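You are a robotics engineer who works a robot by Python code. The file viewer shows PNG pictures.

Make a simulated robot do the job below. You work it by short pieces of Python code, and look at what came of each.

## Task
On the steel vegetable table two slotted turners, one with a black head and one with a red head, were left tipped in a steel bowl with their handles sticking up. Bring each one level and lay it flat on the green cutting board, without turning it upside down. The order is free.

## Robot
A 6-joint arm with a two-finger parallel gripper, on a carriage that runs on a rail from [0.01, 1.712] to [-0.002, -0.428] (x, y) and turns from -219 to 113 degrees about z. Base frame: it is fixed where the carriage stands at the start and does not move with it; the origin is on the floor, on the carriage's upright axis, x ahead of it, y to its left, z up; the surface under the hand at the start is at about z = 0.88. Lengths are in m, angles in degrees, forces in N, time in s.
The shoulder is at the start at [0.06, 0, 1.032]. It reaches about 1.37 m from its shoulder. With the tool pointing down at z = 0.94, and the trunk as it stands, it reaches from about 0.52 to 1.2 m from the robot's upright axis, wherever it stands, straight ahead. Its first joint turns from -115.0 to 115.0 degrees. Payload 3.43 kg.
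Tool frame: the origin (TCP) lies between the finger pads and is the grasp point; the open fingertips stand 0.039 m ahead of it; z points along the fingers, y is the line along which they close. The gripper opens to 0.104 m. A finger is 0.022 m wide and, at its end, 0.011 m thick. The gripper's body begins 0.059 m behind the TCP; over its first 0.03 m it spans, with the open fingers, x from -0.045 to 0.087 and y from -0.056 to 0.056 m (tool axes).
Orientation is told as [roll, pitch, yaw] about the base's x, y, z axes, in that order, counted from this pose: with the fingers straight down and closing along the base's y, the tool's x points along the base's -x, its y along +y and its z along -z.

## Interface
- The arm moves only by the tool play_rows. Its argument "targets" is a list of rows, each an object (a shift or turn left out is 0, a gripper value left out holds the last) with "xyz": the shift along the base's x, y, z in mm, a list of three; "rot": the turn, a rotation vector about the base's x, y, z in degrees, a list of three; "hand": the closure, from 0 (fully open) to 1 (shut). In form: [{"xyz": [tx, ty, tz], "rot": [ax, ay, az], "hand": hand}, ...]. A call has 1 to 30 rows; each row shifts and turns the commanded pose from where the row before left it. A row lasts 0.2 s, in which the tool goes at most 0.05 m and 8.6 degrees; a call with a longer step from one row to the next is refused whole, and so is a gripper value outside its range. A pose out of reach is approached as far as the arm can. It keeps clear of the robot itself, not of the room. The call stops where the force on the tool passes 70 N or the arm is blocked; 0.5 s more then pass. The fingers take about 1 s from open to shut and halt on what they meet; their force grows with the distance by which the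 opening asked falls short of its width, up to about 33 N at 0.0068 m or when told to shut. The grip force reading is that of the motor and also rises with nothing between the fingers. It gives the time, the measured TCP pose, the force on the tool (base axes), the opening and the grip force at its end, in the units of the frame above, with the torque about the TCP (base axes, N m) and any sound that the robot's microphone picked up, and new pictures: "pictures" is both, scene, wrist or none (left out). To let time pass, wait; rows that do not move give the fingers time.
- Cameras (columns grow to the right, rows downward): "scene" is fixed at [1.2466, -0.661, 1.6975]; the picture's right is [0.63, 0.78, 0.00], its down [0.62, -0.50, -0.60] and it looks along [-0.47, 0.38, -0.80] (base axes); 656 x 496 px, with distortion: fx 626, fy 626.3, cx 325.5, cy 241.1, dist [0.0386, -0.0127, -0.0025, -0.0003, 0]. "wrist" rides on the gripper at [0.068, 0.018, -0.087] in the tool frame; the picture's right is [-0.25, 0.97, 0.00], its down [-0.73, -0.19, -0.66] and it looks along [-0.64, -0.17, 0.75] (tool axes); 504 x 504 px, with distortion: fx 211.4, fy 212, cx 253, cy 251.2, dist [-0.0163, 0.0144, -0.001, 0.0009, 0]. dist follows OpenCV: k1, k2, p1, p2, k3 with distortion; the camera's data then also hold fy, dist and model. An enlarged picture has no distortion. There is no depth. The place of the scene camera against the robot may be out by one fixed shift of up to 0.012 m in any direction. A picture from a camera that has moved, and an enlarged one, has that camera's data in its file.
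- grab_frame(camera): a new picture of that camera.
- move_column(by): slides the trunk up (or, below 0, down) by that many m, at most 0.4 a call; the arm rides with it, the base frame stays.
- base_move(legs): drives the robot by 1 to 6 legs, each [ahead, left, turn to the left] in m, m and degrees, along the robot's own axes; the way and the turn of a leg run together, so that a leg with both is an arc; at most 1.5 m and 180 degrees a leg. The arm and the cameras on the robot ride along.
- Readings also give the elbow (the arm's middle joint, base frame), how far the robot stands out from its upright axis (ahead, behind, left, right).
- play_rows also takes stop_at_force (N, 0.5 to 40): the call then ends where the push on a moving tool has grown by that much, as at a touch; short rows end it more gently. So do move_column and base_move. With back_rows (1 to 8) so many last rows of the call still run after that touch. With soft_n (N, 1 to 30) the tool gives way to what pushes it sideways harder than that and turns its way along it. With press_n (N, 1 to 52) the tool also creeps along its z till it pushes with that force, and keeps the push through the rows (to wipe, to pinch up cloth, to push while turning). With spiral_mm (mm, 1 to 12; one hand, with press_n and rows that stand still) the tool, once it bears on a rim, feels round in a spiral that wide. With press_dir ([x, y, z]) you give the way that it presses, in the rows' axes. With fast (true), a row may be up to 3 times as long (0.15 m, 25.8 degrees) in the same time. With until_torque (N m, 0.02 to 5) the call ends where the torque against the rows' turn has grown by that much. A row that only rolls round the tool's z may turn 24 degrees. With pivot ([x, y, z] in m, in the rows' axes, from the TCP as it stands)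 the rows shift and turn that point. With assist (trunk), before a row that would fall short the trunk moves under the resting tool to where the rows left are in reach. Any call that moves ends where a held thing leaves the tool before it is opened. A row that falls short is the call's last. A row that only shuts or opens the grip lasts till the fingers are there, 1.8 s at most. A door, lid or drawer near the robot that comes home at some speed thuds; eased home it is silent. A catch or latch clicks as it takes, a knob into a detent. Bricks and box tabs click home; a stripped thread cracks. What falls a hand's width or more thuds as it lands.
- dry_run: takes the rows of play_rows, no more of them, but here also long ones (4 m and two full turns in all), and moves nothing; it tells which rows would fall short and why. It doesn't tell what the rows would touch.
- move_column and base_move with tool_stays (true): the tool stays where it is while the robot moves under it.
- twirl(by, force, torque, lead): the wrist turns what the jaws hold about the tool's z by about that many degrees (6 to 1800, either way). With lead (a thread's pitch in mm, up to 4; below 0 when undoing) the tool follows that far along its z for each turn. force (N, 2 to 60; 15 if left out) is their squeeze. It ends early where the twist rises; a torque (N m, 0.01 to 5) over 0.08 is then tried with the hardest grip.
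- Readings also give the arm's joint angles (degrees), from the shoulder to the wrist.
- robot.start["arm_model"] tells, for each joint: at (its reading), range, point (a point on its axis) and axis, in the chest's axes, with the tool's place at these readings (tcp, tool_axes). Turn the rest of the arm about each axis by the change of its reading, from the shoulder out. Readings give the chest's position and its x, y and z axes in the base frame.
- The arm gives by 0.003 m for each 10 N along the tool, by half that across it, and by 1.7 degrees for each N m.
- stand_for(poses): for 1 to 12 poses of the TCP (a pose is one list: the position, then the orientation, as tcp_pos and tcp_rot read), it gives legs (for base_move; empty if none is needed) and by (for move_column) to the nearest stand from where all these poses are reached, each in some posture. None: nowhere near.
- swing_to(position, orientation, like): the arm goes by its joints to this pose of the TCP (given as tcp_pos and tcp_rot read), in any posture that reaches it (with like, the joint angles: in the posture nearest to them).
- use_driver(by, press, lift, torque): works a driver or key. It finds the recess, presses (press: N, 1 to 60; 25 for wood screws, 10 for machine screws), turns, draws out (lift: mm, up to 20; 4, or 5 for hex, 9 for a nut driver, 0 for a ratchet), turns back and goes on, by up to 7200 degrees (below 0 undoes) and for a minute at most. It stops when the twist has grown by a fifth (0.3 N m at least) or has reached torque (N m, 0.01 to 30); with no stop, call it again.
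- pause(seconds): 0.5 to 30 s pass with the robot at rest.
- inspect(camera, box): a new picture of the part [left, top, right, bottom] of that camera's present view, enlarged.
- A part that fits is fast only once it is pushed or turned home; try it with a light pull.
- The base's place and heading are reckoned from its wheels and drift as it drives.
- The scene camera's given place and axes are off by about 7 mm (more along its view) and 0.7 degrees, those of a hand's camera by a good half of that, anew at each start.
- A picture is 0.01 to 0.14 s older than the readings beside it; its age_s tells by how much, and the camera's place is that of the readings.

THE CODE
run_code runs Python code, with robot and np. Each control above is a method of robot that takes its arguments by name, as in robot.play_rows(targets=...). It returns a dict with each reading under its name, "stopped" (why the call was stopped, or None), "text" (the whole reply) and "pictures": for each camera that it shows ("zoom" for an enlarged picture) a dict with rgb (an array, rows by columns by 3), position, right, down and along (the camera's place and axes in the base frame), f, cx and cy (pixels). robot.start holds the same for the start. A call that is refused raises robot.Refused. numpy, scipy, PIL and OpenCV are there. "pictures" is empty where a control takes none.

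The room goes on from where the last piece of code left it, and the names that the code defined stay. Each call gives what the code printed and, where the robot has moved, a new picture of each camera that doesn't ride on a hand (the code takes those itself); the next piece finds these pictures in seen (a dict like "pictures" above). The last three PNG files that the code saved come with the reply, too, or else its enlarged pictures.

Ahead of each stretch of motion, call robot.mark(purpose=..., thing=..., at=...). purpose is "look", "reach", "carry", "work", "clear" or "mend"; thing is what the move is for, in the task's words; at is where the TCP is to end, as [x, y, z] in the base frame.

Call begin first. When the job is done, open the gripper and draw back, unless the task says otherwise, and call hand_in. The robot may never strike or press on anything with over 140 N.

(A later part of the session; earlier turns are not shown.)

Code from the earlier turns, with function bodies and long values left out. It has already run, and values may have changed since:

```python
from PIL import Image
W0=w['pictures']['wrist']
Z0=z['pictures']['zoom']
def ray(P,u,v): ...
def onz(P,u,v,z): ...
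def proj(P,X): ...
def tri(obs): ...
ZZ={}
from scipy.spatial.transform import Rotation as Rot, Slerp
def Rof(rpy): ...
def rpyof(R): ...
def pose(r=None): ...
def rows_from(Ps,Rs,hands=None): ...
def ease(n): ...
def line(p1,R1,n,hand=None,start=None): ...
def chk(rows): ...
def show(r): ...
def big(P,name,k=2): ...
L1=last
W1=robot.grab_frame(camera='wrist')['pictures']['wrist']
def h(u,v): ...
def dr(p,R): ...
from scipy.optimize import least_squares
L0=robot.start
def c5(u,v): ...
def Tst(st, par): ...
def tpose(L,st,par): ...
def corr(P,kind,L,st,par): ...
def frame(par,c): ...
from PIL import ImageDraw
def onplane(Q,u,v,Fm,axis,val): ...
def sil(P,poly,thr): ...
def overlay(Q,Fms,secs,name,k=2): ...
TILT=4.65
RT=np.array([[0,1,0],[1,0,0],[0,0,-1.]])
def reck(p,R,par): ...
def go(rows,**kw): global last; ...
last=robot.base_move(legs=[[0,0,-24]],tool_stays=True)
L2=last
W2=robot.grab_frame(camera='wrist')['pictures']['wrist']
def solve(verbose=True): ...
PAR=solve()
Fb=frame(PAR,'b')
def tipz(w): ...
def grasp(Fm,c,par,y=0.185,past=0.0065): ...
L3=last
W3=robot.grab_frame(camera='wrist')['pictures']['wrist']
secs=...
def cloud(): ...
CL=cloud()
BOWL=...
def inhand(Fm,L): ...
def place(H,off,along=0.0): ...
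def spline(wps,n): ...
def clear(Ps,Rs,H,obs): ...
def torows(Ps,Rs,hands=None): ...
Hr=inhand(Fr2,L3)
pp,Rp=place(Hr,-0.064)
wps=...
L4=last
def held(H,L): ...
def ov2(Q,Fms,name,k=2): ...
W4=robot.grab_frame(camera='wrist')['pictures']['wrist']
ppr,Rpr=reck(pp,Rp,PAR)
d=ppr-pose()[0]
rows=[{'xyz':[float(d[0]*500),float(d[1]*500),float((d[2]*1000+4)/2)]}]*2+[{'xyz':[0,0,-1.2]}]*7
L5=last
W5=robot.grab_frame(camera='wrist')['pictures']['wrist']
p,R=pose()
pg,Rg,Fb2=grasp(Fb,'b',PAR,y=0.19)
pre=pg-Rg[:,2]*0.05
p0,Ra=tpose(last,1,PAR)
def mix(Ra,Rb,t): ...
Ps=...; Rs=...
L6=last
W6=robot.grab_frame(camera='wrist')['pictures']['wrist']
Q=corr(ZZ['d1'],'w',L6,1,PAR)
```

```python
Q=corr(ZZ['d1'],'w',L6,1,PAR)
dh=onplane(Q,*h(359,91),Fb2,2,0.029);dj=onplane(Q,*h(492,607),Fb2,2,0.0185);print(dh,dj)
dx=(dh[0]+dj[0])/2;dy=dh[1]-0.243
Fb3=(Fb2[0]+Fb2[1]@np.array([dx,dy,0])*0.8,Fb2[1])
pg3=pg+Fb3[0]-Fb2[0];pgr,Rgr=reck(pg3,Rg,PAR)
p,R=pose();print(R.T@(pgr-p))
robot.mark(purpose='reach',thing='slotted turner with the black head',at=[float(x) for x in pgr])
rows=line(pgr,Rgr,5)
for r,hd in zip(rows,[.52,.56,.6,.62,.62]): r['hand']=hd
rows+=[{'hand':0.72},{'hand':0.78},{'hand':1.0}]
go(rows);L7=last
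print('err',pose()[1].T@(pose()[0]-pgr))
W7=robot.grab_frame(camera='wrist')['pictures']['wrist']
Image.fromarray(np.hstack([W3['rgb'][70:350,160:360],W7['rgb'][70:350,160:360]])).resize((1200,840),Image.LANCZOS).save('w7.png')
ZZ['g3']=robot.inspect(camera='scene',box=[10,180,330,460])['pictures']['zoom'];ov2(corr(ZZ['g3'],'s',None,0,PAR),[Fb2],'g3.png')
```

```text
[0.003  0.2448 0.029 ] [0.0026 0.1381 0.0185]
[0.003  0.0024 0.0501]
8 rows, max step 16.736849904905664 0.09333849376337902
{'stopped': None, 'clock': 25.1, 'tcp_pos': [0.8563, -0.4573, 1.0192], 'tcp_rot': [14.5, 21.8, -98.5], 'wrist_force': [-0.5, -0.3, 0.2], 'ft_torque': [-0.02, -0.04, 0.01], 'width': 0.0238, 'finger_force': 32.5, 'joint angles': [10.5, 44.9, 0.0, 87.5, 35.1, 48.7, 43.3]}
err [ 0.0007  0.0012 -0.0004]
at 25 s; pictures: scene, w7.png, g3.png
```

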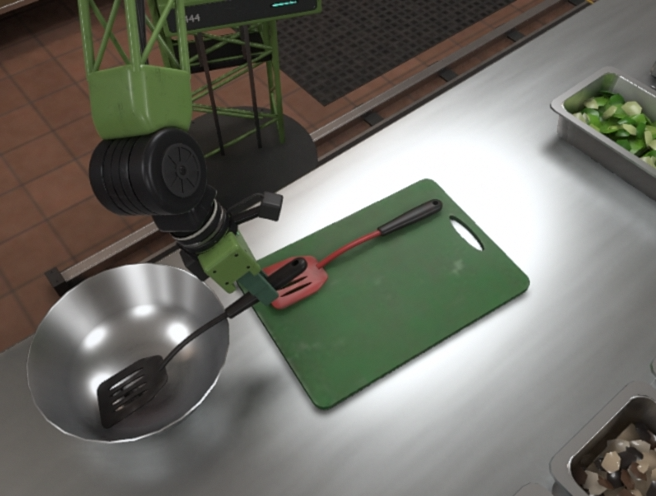

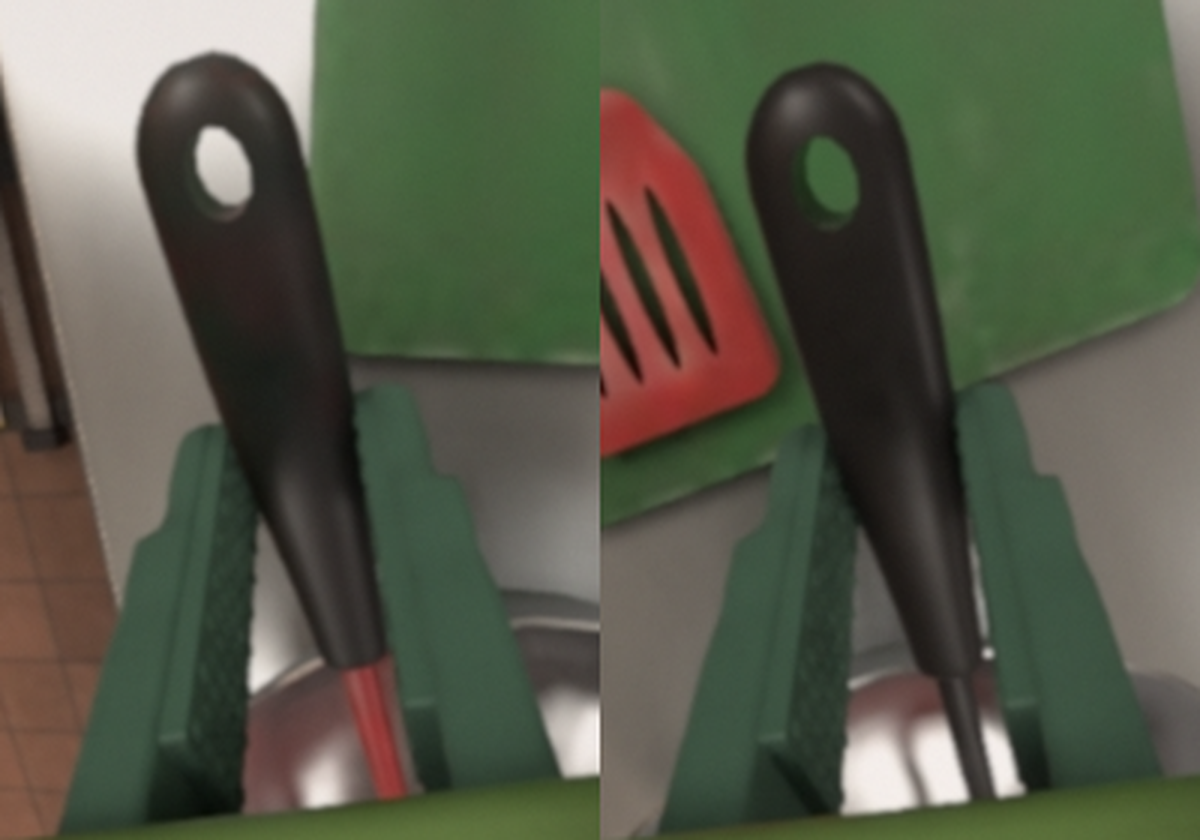

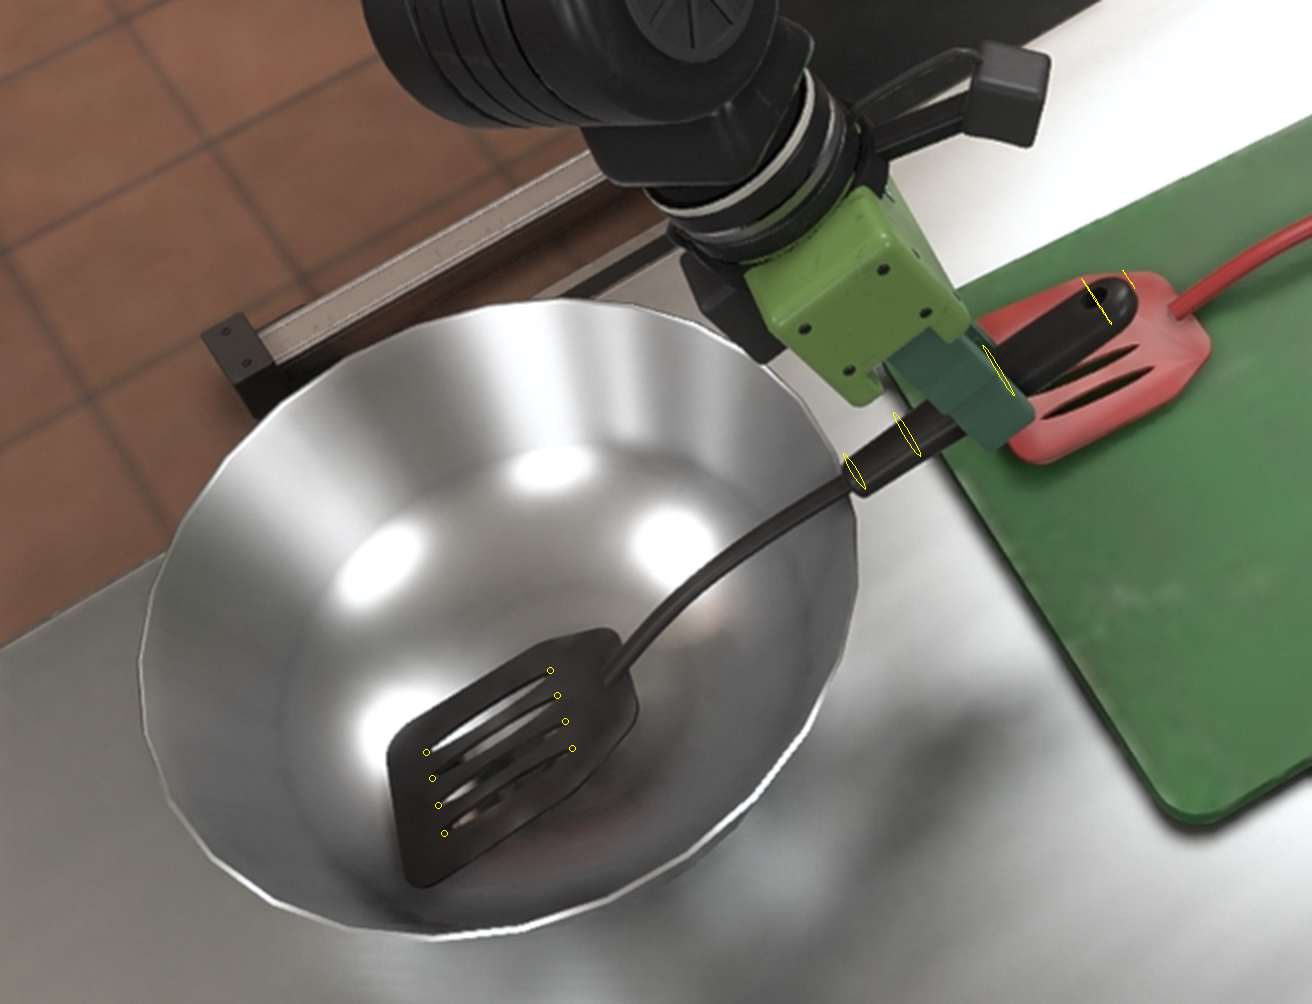

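```python
Fb4=(Fb2[0]+Fb2[1]@np.array([0.001,0.0015,0]),Fb2[1]@Rot.from_rotvec([0,0,-0.011]).as_matrix())
Hb=inhand(Fb4,L7);print(Hb[0],Hr[0],Rot.from_matrix(Hb[1]@Hr[1].T).as_rotvec(degrees=True))
Fred=held(Hr,L5);RED=Fred[0]+CL@Fred[1].T
pb,Rb_=place(Hb,0.063);print(pb,rpyof(Rb_))
p0,Ra=tpose(L7,1,PAR)
wpb=[(p0,Ra),(p0+[-0.001,0.005,0.03],mix(Ra,Rb_,.28)),(p0+[0.005,0.04,0.046],mix(Ra,Rb_,.8)),([0.895,-0.335,1.06],Rb_),([0.94,-0.24,1.035],Rb_),([0.965,-0.19,0.985],Rb_),(pb+[0,0,0.014],Rb_)]
Ps,Rs=spline(wpb,19);clear(Ps,Rs,Hb,[BOWL,RED])
```

```text
[-0.1918 -0.0046  0.0226] [-0.1916 -0.0006  0.0247] [-0.3642 -0.4414  0.9098]
[ 0.9726 -0.1785  0.9186] [ -0.1778   0.2371 -96.4798]
[ 0.8573 -0.4562  1.0192] [ 14.5  21.8 -98.5] [0.001, 0.097] low 0.894
[ 0.8568 -0.4559  1.027 ] [ 13.7  20.6 -98.5] [0.002, 0.104] low 0.907
[ 0.8563 -0.4539  1.0409] [ 11.9  18.1 -98.5] [0.011, 0.118] low 0.933
[ 0.8565 -0.4481  1.0533] [  9.   13.8 -98.4] [0.025, 0.129] low 0.966
[ 0.8587 -0.4343  1.0616] [  5.4   8.4 -97.9] [0.045, 0.137] low 1.0
[ 0.8622 -0.4167  1.0652] [  2.8   4.6 -97.3] [0.063, 0.14] low 1.023
[ 0.8683 -0.3968  1.0647] [  1.5   2.7 -97. ] [0.063, 0.141] low 1.029
[ 0.878  -0.3732  1.0633] [  0.5   1.2 -96.7] [0.057, 0.142] low 1.032
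[ 0.8889 -0.3487  1.0613] [ -0.1   0.4 -96.5] [0.055, 0.144] low 1.033
[ 0.8992 -0.3256  1.0589] [ -0.2   0.2 -96.5] [0.054, 0.143] low 1.031
[ 0.9098 -0.3024  1.055 ] [ -0.2   0.2 -96.5] [0.052, 0.133] low 1.027
[ 0.9207 -0.2794  1.0494] [ -0.2   0.2 -96.5] [0.049, 0.125] low 1.021
[ 0.9314 -0.2575  1.0423] [ -0.2   0.2 -96.5] [0.044, 0.119] low 1.014
[ 0.9412 -0.2376  1.0338] [ -0.2   0.2 -96.5] [0.039, 0.113] low 1.006
[ 0.9508 -0.2178  1.0204] [ -0.2   0.2 -96.5] [0.044, 0.104] low 0.992
[ 0.9596 -0.2001  1.0021] [ -0.2   0.2 -96.5] [0.058, 0.091] low 0.974
[ 0.9657 -0.1888  0.9819] [ -0.2   0.2 -96.5] [0.072, 0.078] low 0.954
[ 0.97   -0.1818  0.959 ] [ -0.2   0.2 -96.5] [0.088, 0.064] low 0.931
[ 0.9719 -0.179   0.9417] [ -0.2   0.2 -96.5] [0.099, 0.057] low 0.914
[ 0.9726 -0.1785  0.9326] [ -0.2   0.2 -96.5] [0.103, 0.055] low 0.904
at 25 s; pictures: none, as the robot has not moved
```

```python
pbr,_=reck(pb,Rb_,PAR)
robot.mark(purpose='carry',thing='slotted turner with the black head',at=[float(x) for x in pbr])
go(torows(Ps,Rs))
assert not last['stopped'] and last['width']>0.02
W8=robot.grab_frame(camera='wrist')['pictures']['wrist']
m=lambda P:(P['rgb'][80:200,190:290,1].astype(int)-P['rgb'][80:200,190:290,0]<12)&(P['rgb'][80:200,190:290,0]<140)
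iou=(m(W7)&m(W8)).sum()/(m(W7)|m(W8)).sum();print('handle overlap',iou)
if iou>0.88:
    go([{'xyz':[0,0,-4]}]*2+[{'xyz':[0,0,-1.2]}]*7,stop_at_force=3)
L9=last
ZZ['p2']=robot.inspect(camera='scene',box=[225,170,545,420])['pictures']['zoom'];big(ZZ['p2'],'p2.png')
W9=robot.grab_frame(camera='wrist')['pictures']['wrist'];big(W9,'w9.png')
```

```text
19 rows, max step 26.95512627355537 6.522265398308702
{'stopped': 'stopped in row 8: the held thing left the tool; the commanded pose is now the measured one', 'clock': 27.1, 'tcp_pos': [0.8852, -0.3596, 1.0611], 'tcp_rot': [0.3, 0.8, -96.7], 'wrist_force': [0.3, -0.8, -0.4], 'ft_torque': [0.02, 0.02, 0.0], 'width': 0.0001, 'finger_force': 31.9, 'joint angles': [-1.5, 42.1, 0.0, 84.4, 1.0, 53.3, 73.9]}
Traceback (most recent call last):
  File "code23", line 5, in <module>
    assert not last['stopped'] and last['width']>0.02
           ^^^^^^^^^^^^^^^^^^^^^^^^^^^^^^^^^^^^^^^^^^
AssertionError
at 27 s; pictures: scene
```

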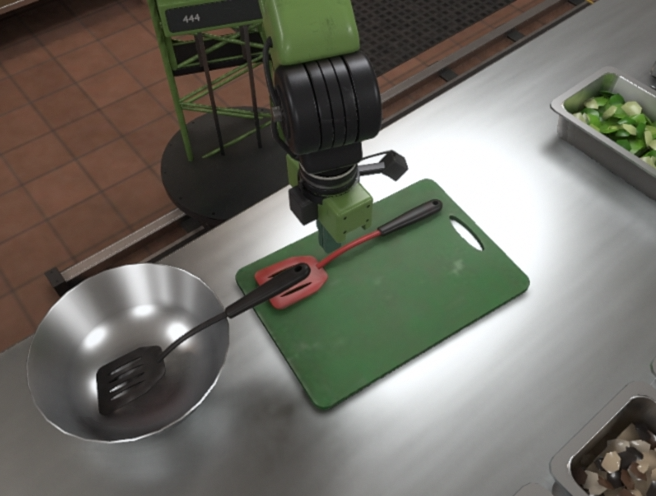

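```python
print(last['text']);L10=last
W10=robot.grab_frame(camera='wrist')['pictures']['wrist'];big(W10,'w10.png')
ZZ['e1']=robot.inspect(camera='scene',box=[80,325,200,425])['pictures']['zoom']
ZZ['e2']=robot.inspect(camera='scene',box=[205,245,325,335])['pictures']['zoom']
def bigg(P,name,g=0.6):
    a=(255*(P['rgb']/255.)**g).astype('uint8');Image.fromarray(a).resize((a.shape[1]*2,a.shape[0]*2),Image.LANCZOS).save(name)
bigg(ZZ['e1'],'e1.png');bigg(ZZ['e2'],'e2.png')
```

```text
clock: 27.1
tcp_pos: [0.8852, -0.3596, 1.0611]
tcp_rot: [0.3, 0.8, -96.7]
wrist_force: [0.3, -0.8, -0.4]
ft_torque: [0.02, 0.02, 0.0]
width: 0.0001
finger_force: 31.9
joint angles: [-1.5, 42.1, 0.0, 84.4, 1.0, 53.3, 73.9]
elbow: [0.5152, -0.2104, 1.5116]
joints allow a turn about the tool's z of: [90.0, -240.0]
trunk travel left (down, up): [-0.647, 0.343]
robot x, y, heading: [0.0025, 0.0012, -23.8]
stands out: [1.015, 0.897, 1.835, 0.657]
chest position: [-0.0002, -0.0002, 1.0322]
chest axes: [[0.9151, -0.4032, 0.0002], [0.4032, 0.9151, 0.0002], [-0.0003, -0.0001, 1.0]]
stopped in row 8: the held thing left the tool; the commanded pose is now the measured one
at 27 s; pictures: w10.png, e1.png, e2.png
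```

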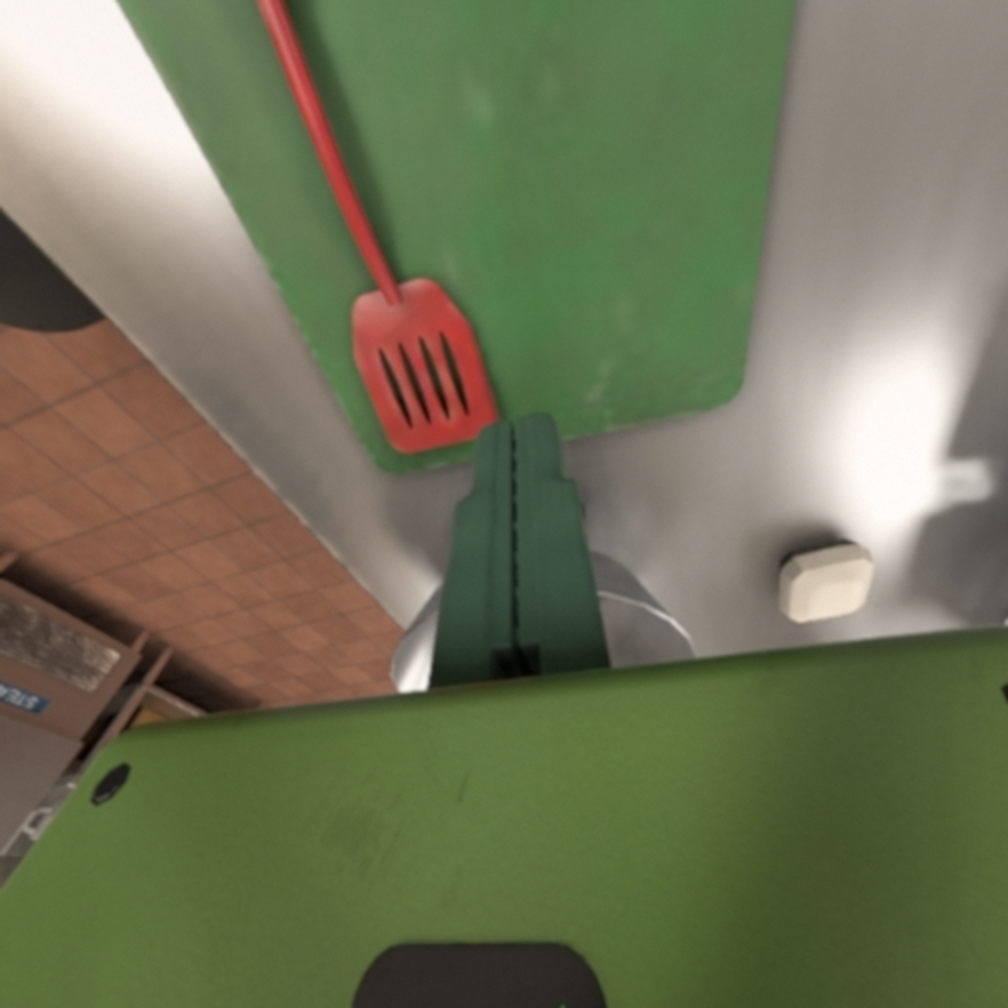

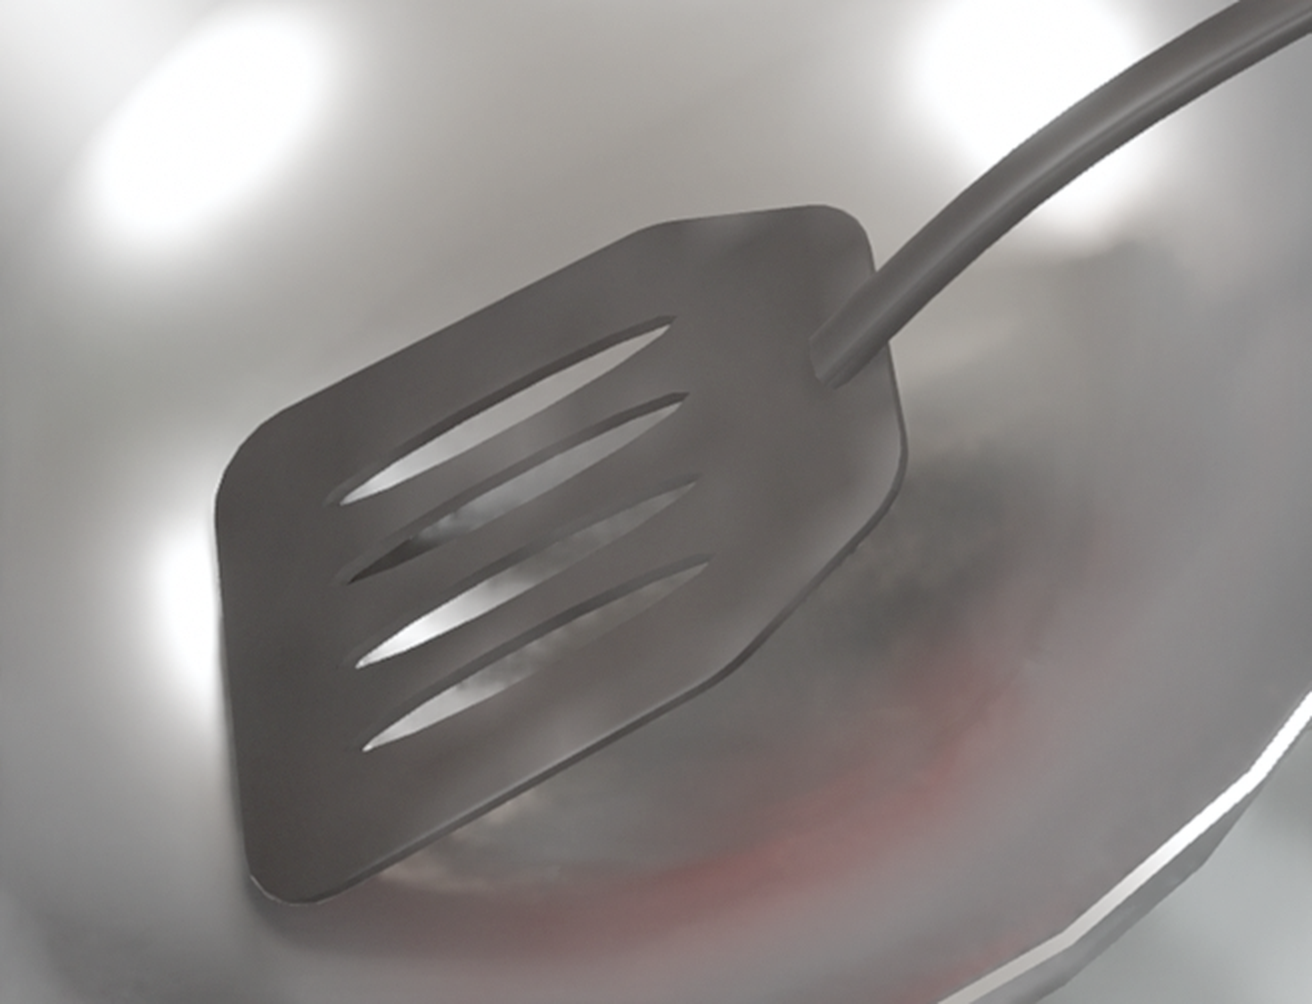

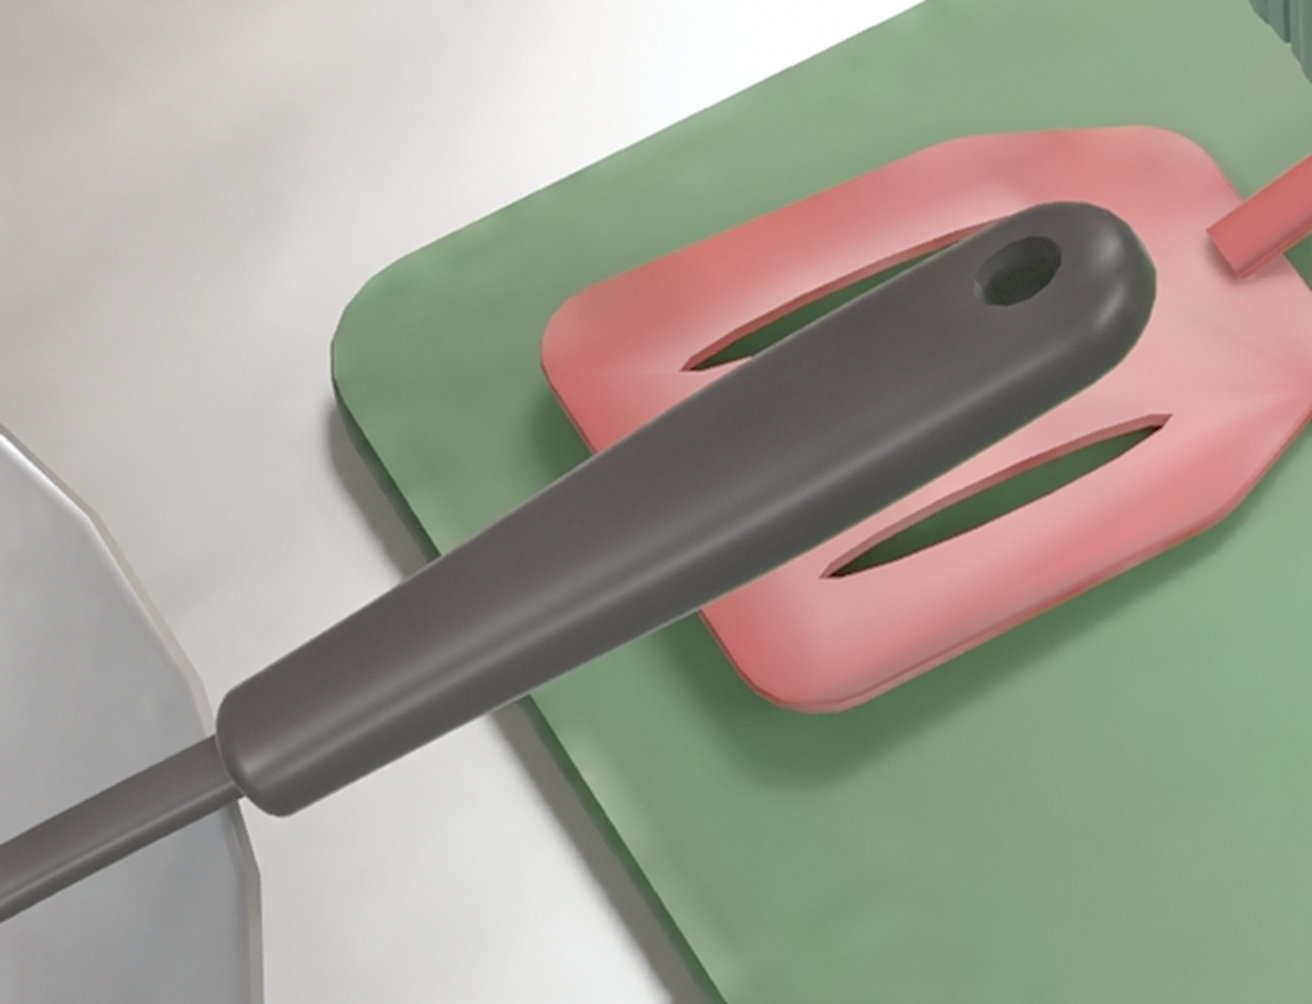

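```python
MP={'hole':[0,0.243,0.0305],'joint':[0,0.1353,0.0188],'root':[0,0.021,0.0004]}
for i in range(4): MP['su%d'%i]=[(i-1.5)*0.013,0,0];MP['sd%d'%i]=[(i-1.5)*0.013,-0.054,0]
Q1=corr(ZZ['e1'],'s',None,0,PAR);Q2=corr(ZZ['e2'],'s',None,0,PAR)
OB=[('su0',Q1,h(677,316),1),('su1',Q1,h(689,394),1),('su2',Q1,h(700,474),1),('su3',Q1,h(712,555),1),
    ('sd0',Q1,h(323,503),1),('sd1',Q1,h(331,583),1),('sd2',Q1,h(339,666),1),('sd3',Q1,h(347,749),1),('root',Q1,h(828,362),.3),
    ('hole',Q2,h(1018,271),1),('joint',Q2,h(242,760),.3)]
def pnp(OB,F0,zprior=None):
    def Fm(x): return F0[0]+x[:3],Rot.from_rotvec(x[3:]).as_matrix()@F0[1]
    def res(x):
        o,M=Fm(x);E=[]
        for n,Q,uv,w in OB:
            a,r=ray(Q,*uv);d=o+M@np.array(MP[n])-a;E.append(np.cross(r,d)*w/0.0004)
        if zprior:E.append([((o+M@np.array(MP['joint']))[2]-zprior)/0.001])
        return np.concatenate(E)
    s=least_squares(res,np.zeros(6),x_scale=0.01);o,M=Fm(s.x)
    print('cost',round(s.cost,1),o,Rot.from_matrix(M).as_euler('ZXY',degrees=True),'joint',o+M@np.array(MP['joint']),'hole',o+M@np.array(MP['hole']))
    return o,M
pnp(OB,Fb);Fn=pnp(OB,Fb,0.982)
def grasp2(Fm,y,past):
    o,M=Fm;M=M@Rot.from_rotvec([0.0015/0.24,0,0]).as_matrix()
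    R=M@Rot.from_euler('x',TILT,degrees=True).as_matrix()@RT
    cc=o+M@np.array([0,y,0.0205]);return cc-R[:,2]*(tipz(0.024)-past)-R[:,1]*PAR['pad'][4],R,(o,M)
pg,Rg,Fn2=grasp2(Fn,0.188,0.012);pre=pg-Rg[:,2]*0.05;print(pg,rpyof(Rg),pre)
ZZ['e3']=robot.inspect(camera='scene',box=[10,180,330,460])['pictures']['zoom']
Image.fromarray(((ZZ['e3']['rgb'].astype(int)+Z0['rgb'])//2).astype('uint8')).resize((1312,1004)).save('e3.png')
overlay(Q2,[Fn2],secs,'e2o.png')
# shut fingertips in the tool frame
ZZ['e4']=robot.inspect(camera='wrist',box=[215,190,305,280])['pictures']['zoom'];big(ZZ['e4'],'e4.png')
p,R=tpose(L10,1,PAR);print(proj(corr(ZZ['e4'],'w',L10,1,PAR),p+R@np.array([0.0107,-0.002,tipz(0)]))*2)
```

```text
cost 1.3 [ 0.818  -0.6207  0.9246] [-17.5701  18.3311  -8.9258] joint [ 0.8522 -0.503   0.9848] hole [ 0.8803 -0.4084  1.0296]
cost 1.5 [ 0.8171 -0.6206  0.9229] [-17.3156  17.933   -9.142 ] joint [ 0.8508 -0.5023  0.9822] hole [ 0.8785 -0.4073  1.0263]
[ 0.8631 -0.4597  1.0126] [   9.443    22.8755 -106.4531] [ 0.8498 -0.4758  1.0581]
[[466.2982 190.9082]]
at 27 s; pictures: e3.png, e2o.png, e4.png
```

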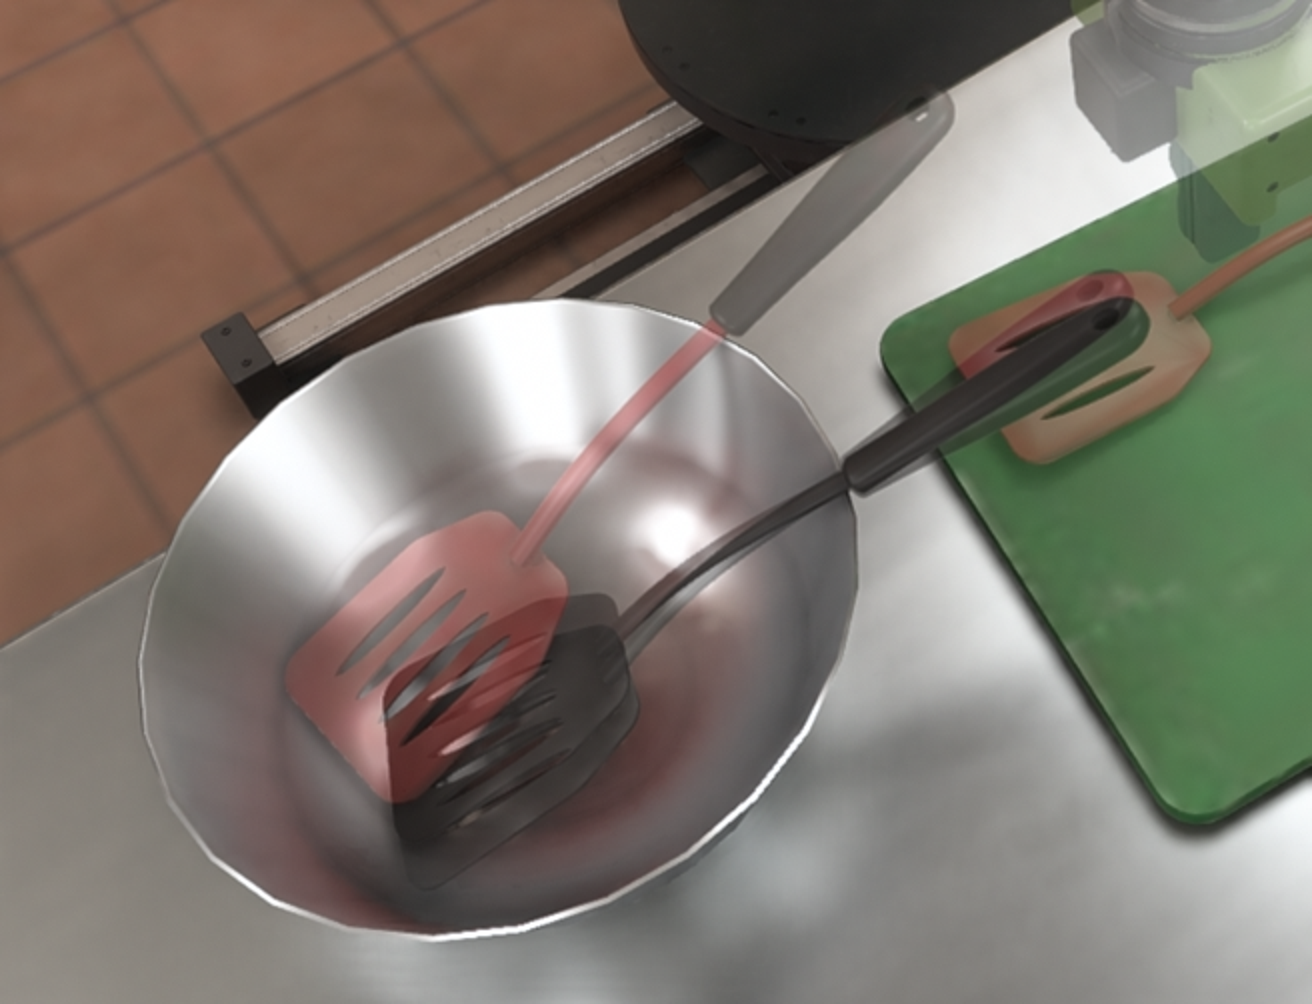

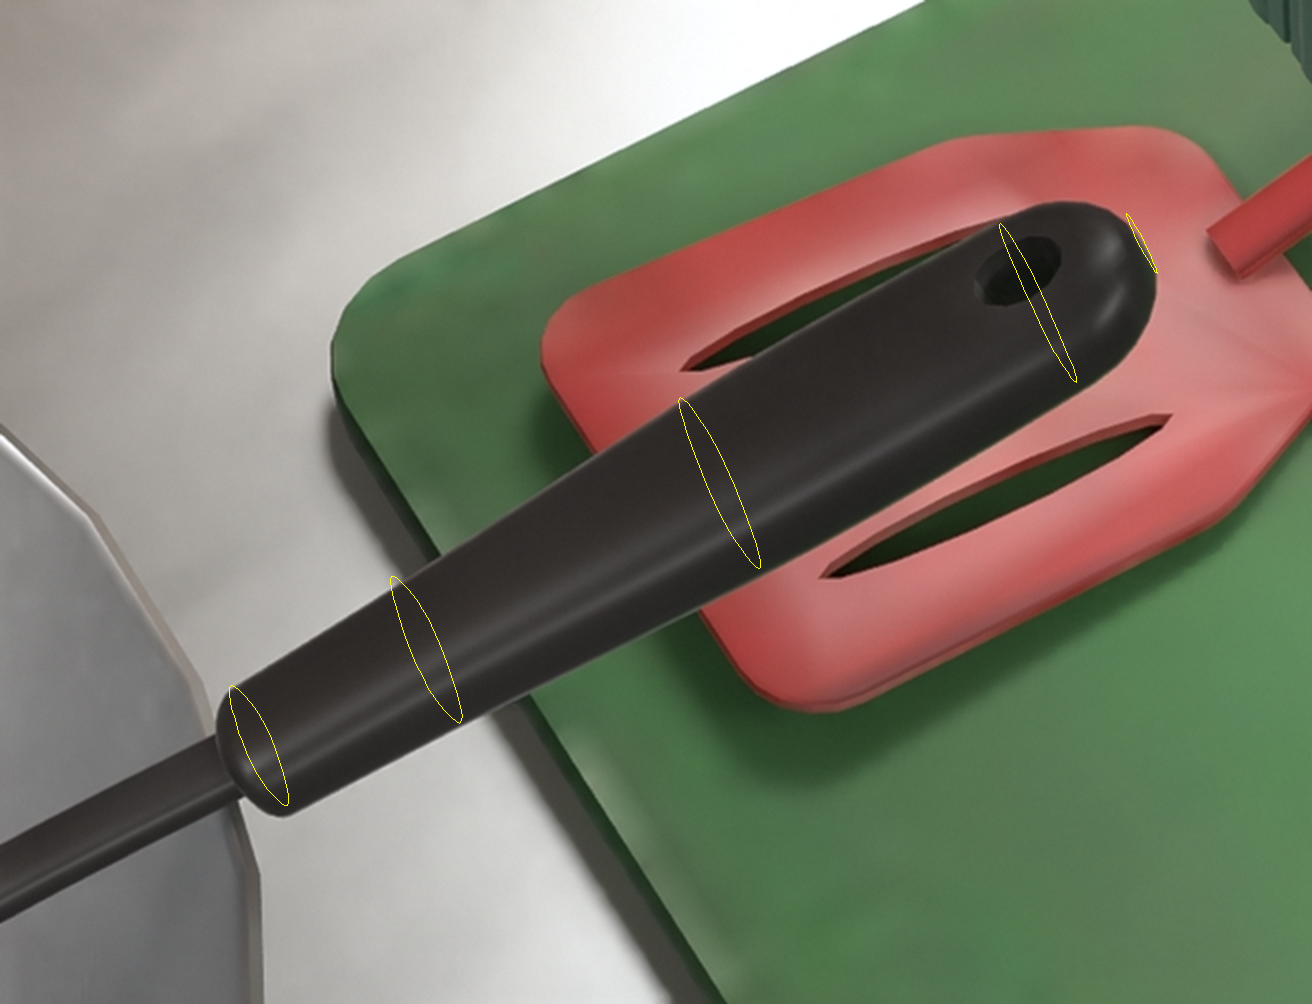

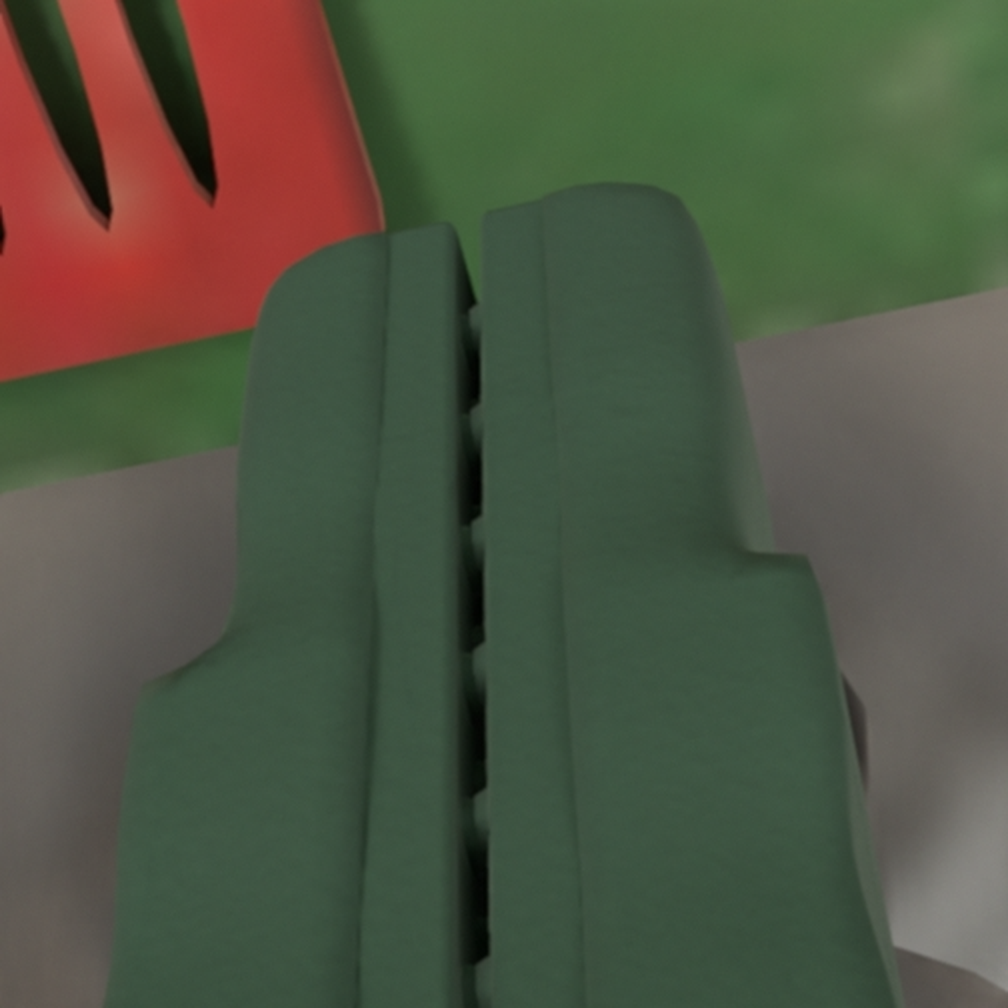

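```python
robot.mark(purpose='mend',thing='slotted turner with the black head',at=[float(x) for x in reck(pg,Rg,PAR)[0]])
p0,Ra=tpose(last,1,PAR)
Ps,Rs=spline([(p0,Ra),([0.878,-0.385,1.084],mix(Ra,Rg,.25)),([0.858,-0.45,1.08],mix(Ra,Rg,.8)),(pre,Rg)],7)
go(torows(Ps,Rs,[None,.9,.75,.6,.5,.5,.5,.5]));L11=last
ZZ['h1']=robot.inspect(camera='wrist',box=[140,70,420,350])['pictures']['zoom']
Q=corr(ZZ['h1'],'w',L11,1,PAR);ov2(Q,[Fn2],'h1.png')
for n in('hole','joint','root','su0','su3'):print(n,proj(Q,Fn[0]+Fn[1]@np.array(MP[n]))*2+.5)
ZZ['h2']=robot.inspect(camera='wrist',box=[245,265,335,355])['pictures']['zoom'];bigg(ZZ['h2'],'h2.png',.8)
print(reck(pre,Rg,PAR)[0])
```

```text
7 rows, max step 27.89811709144818 5.96424181301954
{'stopped': None, 'clock': 29.0, 'tcp_pos': [0.847, -0.4773, 1.0582], 'tcp_rot': [9.4, 22.9, -106.8], 'wrist_force': [-0.8, 0.1, -0.1], 'ft_torque': [0.02, -0.03, -0.05], 'width': 0.052, 'finger_force': 0.0, 'joint angles': [11.6, 43.7, 0.0, 84.1, 30.8, 54.2, 54.5]}
hole [[335.7459 129.1047]]
joint [[473.2984 635.2889]]
root [[536.916  862.2695]]
su0 [[493.6849 903.7896]]
su3 [[598.8781 889.8357]]
[ 0.8488 -0.4769  1.0581]
at 29 s; pictures: scene, h1.png, h2.png
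```

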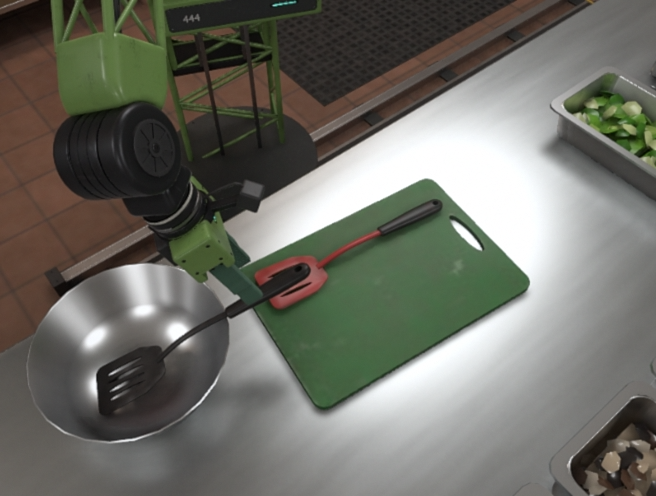

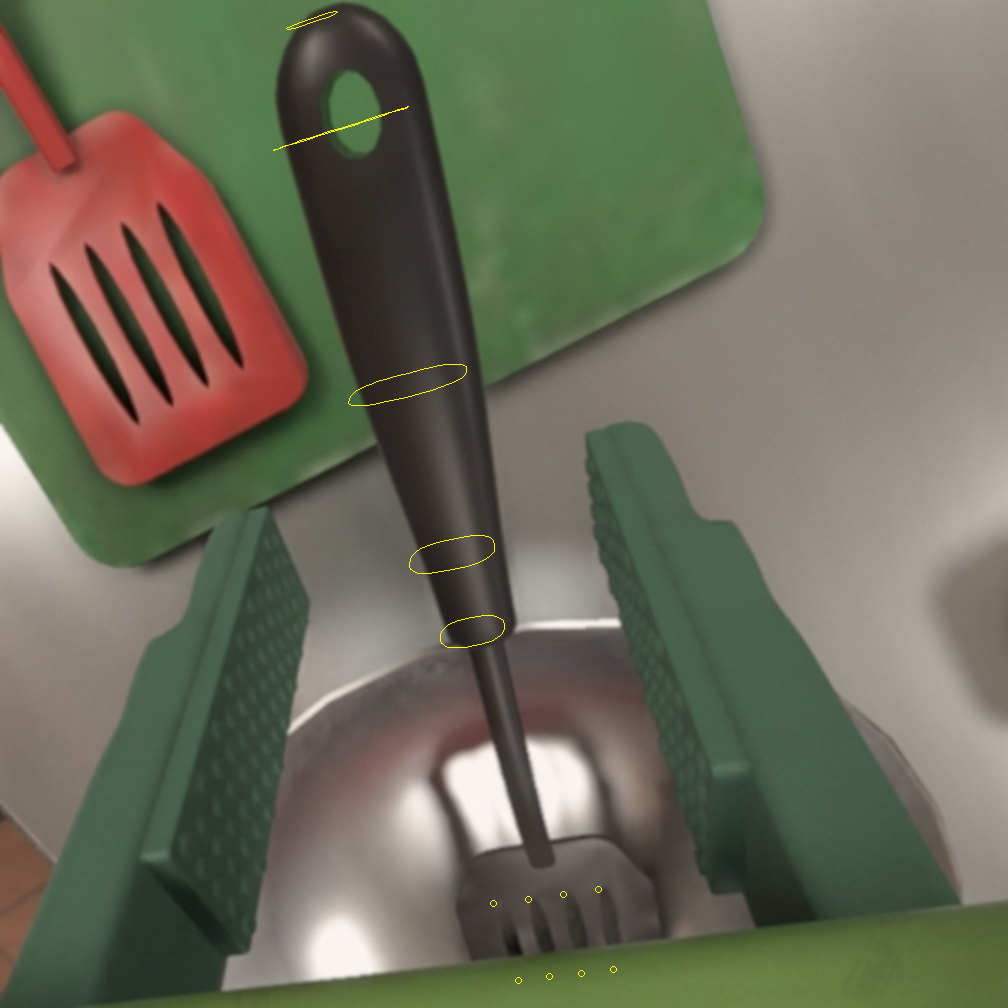

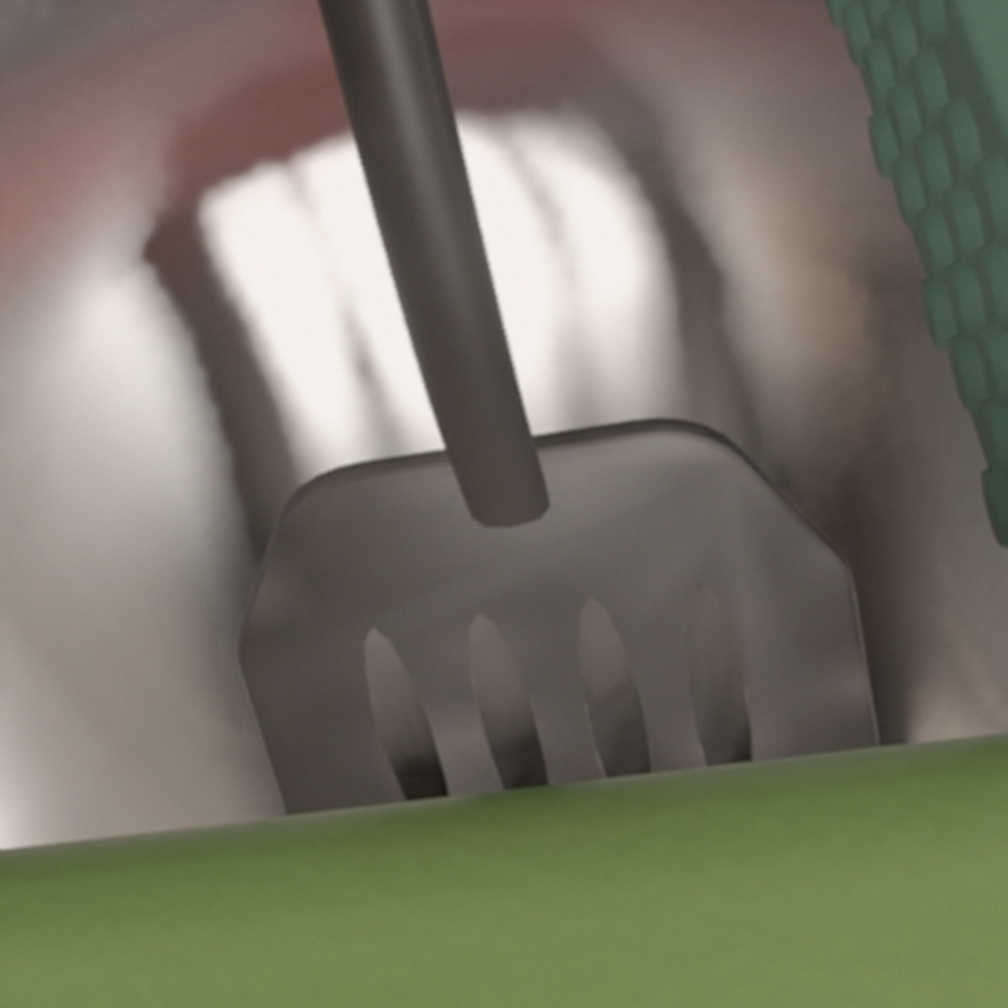

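```python
Qa=corr(ZZ['h1'],'w',L11,1,PAR);Qb=corr(ZZ['h2'],'w',L11,1,PAR)
OW=[('hole',Qa,h(351,114),1),('joint',Qa,h(481,627),.3),('root',Qb,h(508,510),.3),('su0',Qb,h(373,627),1),('su1',Qb,h(480,612),1),('su2',Qb,h(590,597),1),('su3',Qb,h(701,582),.5)]
Fw=pnp(OW,Fn);Fj=pnp(OW+OB,Fn)
for L,P in((L0,W0),(L1,W1),(L2,W2),(L3,W3),(L4,W4),(L5,W5),(L6,W6),(L7,W7),(L10,W10),(L11,ZZ['h1'])):
    p,R=pose(L);print(R.T@(P['position']-p),R.T@P['along'])
p,R=tpose(L11,1,PAR)
for Fm in(Fn,Fw,Fj):
    a,b,_=grasp2(Fm,0.188,0.012);print(R.T@(a-p),Rot.from_matrix(R.T@b).as_rotvec(degrees=True))
```

```text
cost 0.8 [ 0.8195 -0.6203  0.9234] [-17.4315  17.6894  -8.8384] joint [ 0.8537 -0.5019  0.9822] hole [ 0.8817 -0.4068  1.026 ]
cost 29.8 [ 0.8186 -0.6205  0.9247] [-17.6554  18.3087  -9.7007] joint [ 0.8528 -0.5027  0.9848] hole [ 0.8808 -0.4081  1.0296]
[ 0.0671  0.0164 -0.0866] [-0.6358 -0.1654  0.7539]
[ 0.0664  0.018  -0.0875] [-0.634  -0.1678  0.7549]
[ 0.0663  0.0162 -0.0874] [-0.6343 -0.164   0.7555]
[ 0.0683  0.0183 -0.0885] [-0.6352 -0.167   0.754 ]
[ 0.066   0.019  -0.0865] [-0.6345 -0.1689  0.7542]
[ 0.0677  0.0176 -0.086 ] [-0.6374 -0.1648  0.7527]
[ 0.0676  0.0205 -0.0873] [-0.634  -0.1666  0.7552]
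[ 0.0672  0.0177 -0.0859] [-0.6366 -0.1644  0.7534]
[ 0.066   0.0156 -0.0881] [-0.6373 -0.1656  0.7525]
[ 0.0675  0.0198 -0.0871] [-0.6364 -0.1639  0.7537]
[0.0009 0.0015 0.0507] [ 0.0822  0.0244 -0.2967]
[0.002  0.0041 0.0519] [ 0.3425 -0.2342 -0.2029]
[0.0019 0.004  0.0485] [-0.6118  0.3438  0.0242]
at 29 s; pictures: none, as the robot has not moved
```

```python
p,R=pose();pgr=p+R@np.array([0.002,0.0022,0.0515])
robot.mark(purpose='mend',thing='slotted turner with the black head',at=[float(x) for x in pgr])
rows=line(pgr,R,5)
for r,hd in zip(rows,[.52,.56,.6,.62,.62]): r['hand']=hd
rows+=[{'hand':0.72},{'hand':0.78},{'hand':1.0}]
go(rows);L12=last
W12=robot.grab_frame(camera='wrist')['pictures']['wrist']
Image.fromarray(np.hstack([w['rgb'][70:350,160:360] for w in(W3,W12)])).resize((1200,840),Image.LANCZOS).save('w12.png')
ZZ['i1']=robot.inspect(camera='scene',box=[80,230,330,440])['pictures']['zoom'];ov2(corr(ZZ['i1'],'s',None,0,PAR),[Fn2],'i1.png')
```

```text
8 rows, max step 17.1952512824521 0.0
{'stopped': None, 'clock': 31.4, 'tcp_pos': [0.8649, -0.4596, 1.0125], 'tcp_rot': [9.5, 22.9, -106.5], 'wrist_force': [0.2, -0.2, -0.9], 'ft_torque': [0.01, 0.0, 0.01], 'width': 0.0241, 'finger_force': 32.5, 'joint angles': [10.1, 46.2, 0.0, 85.2, 32.4, 50.7, 53.3]}
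at 31 s; pictures: scene, w12.png, i1.png
```

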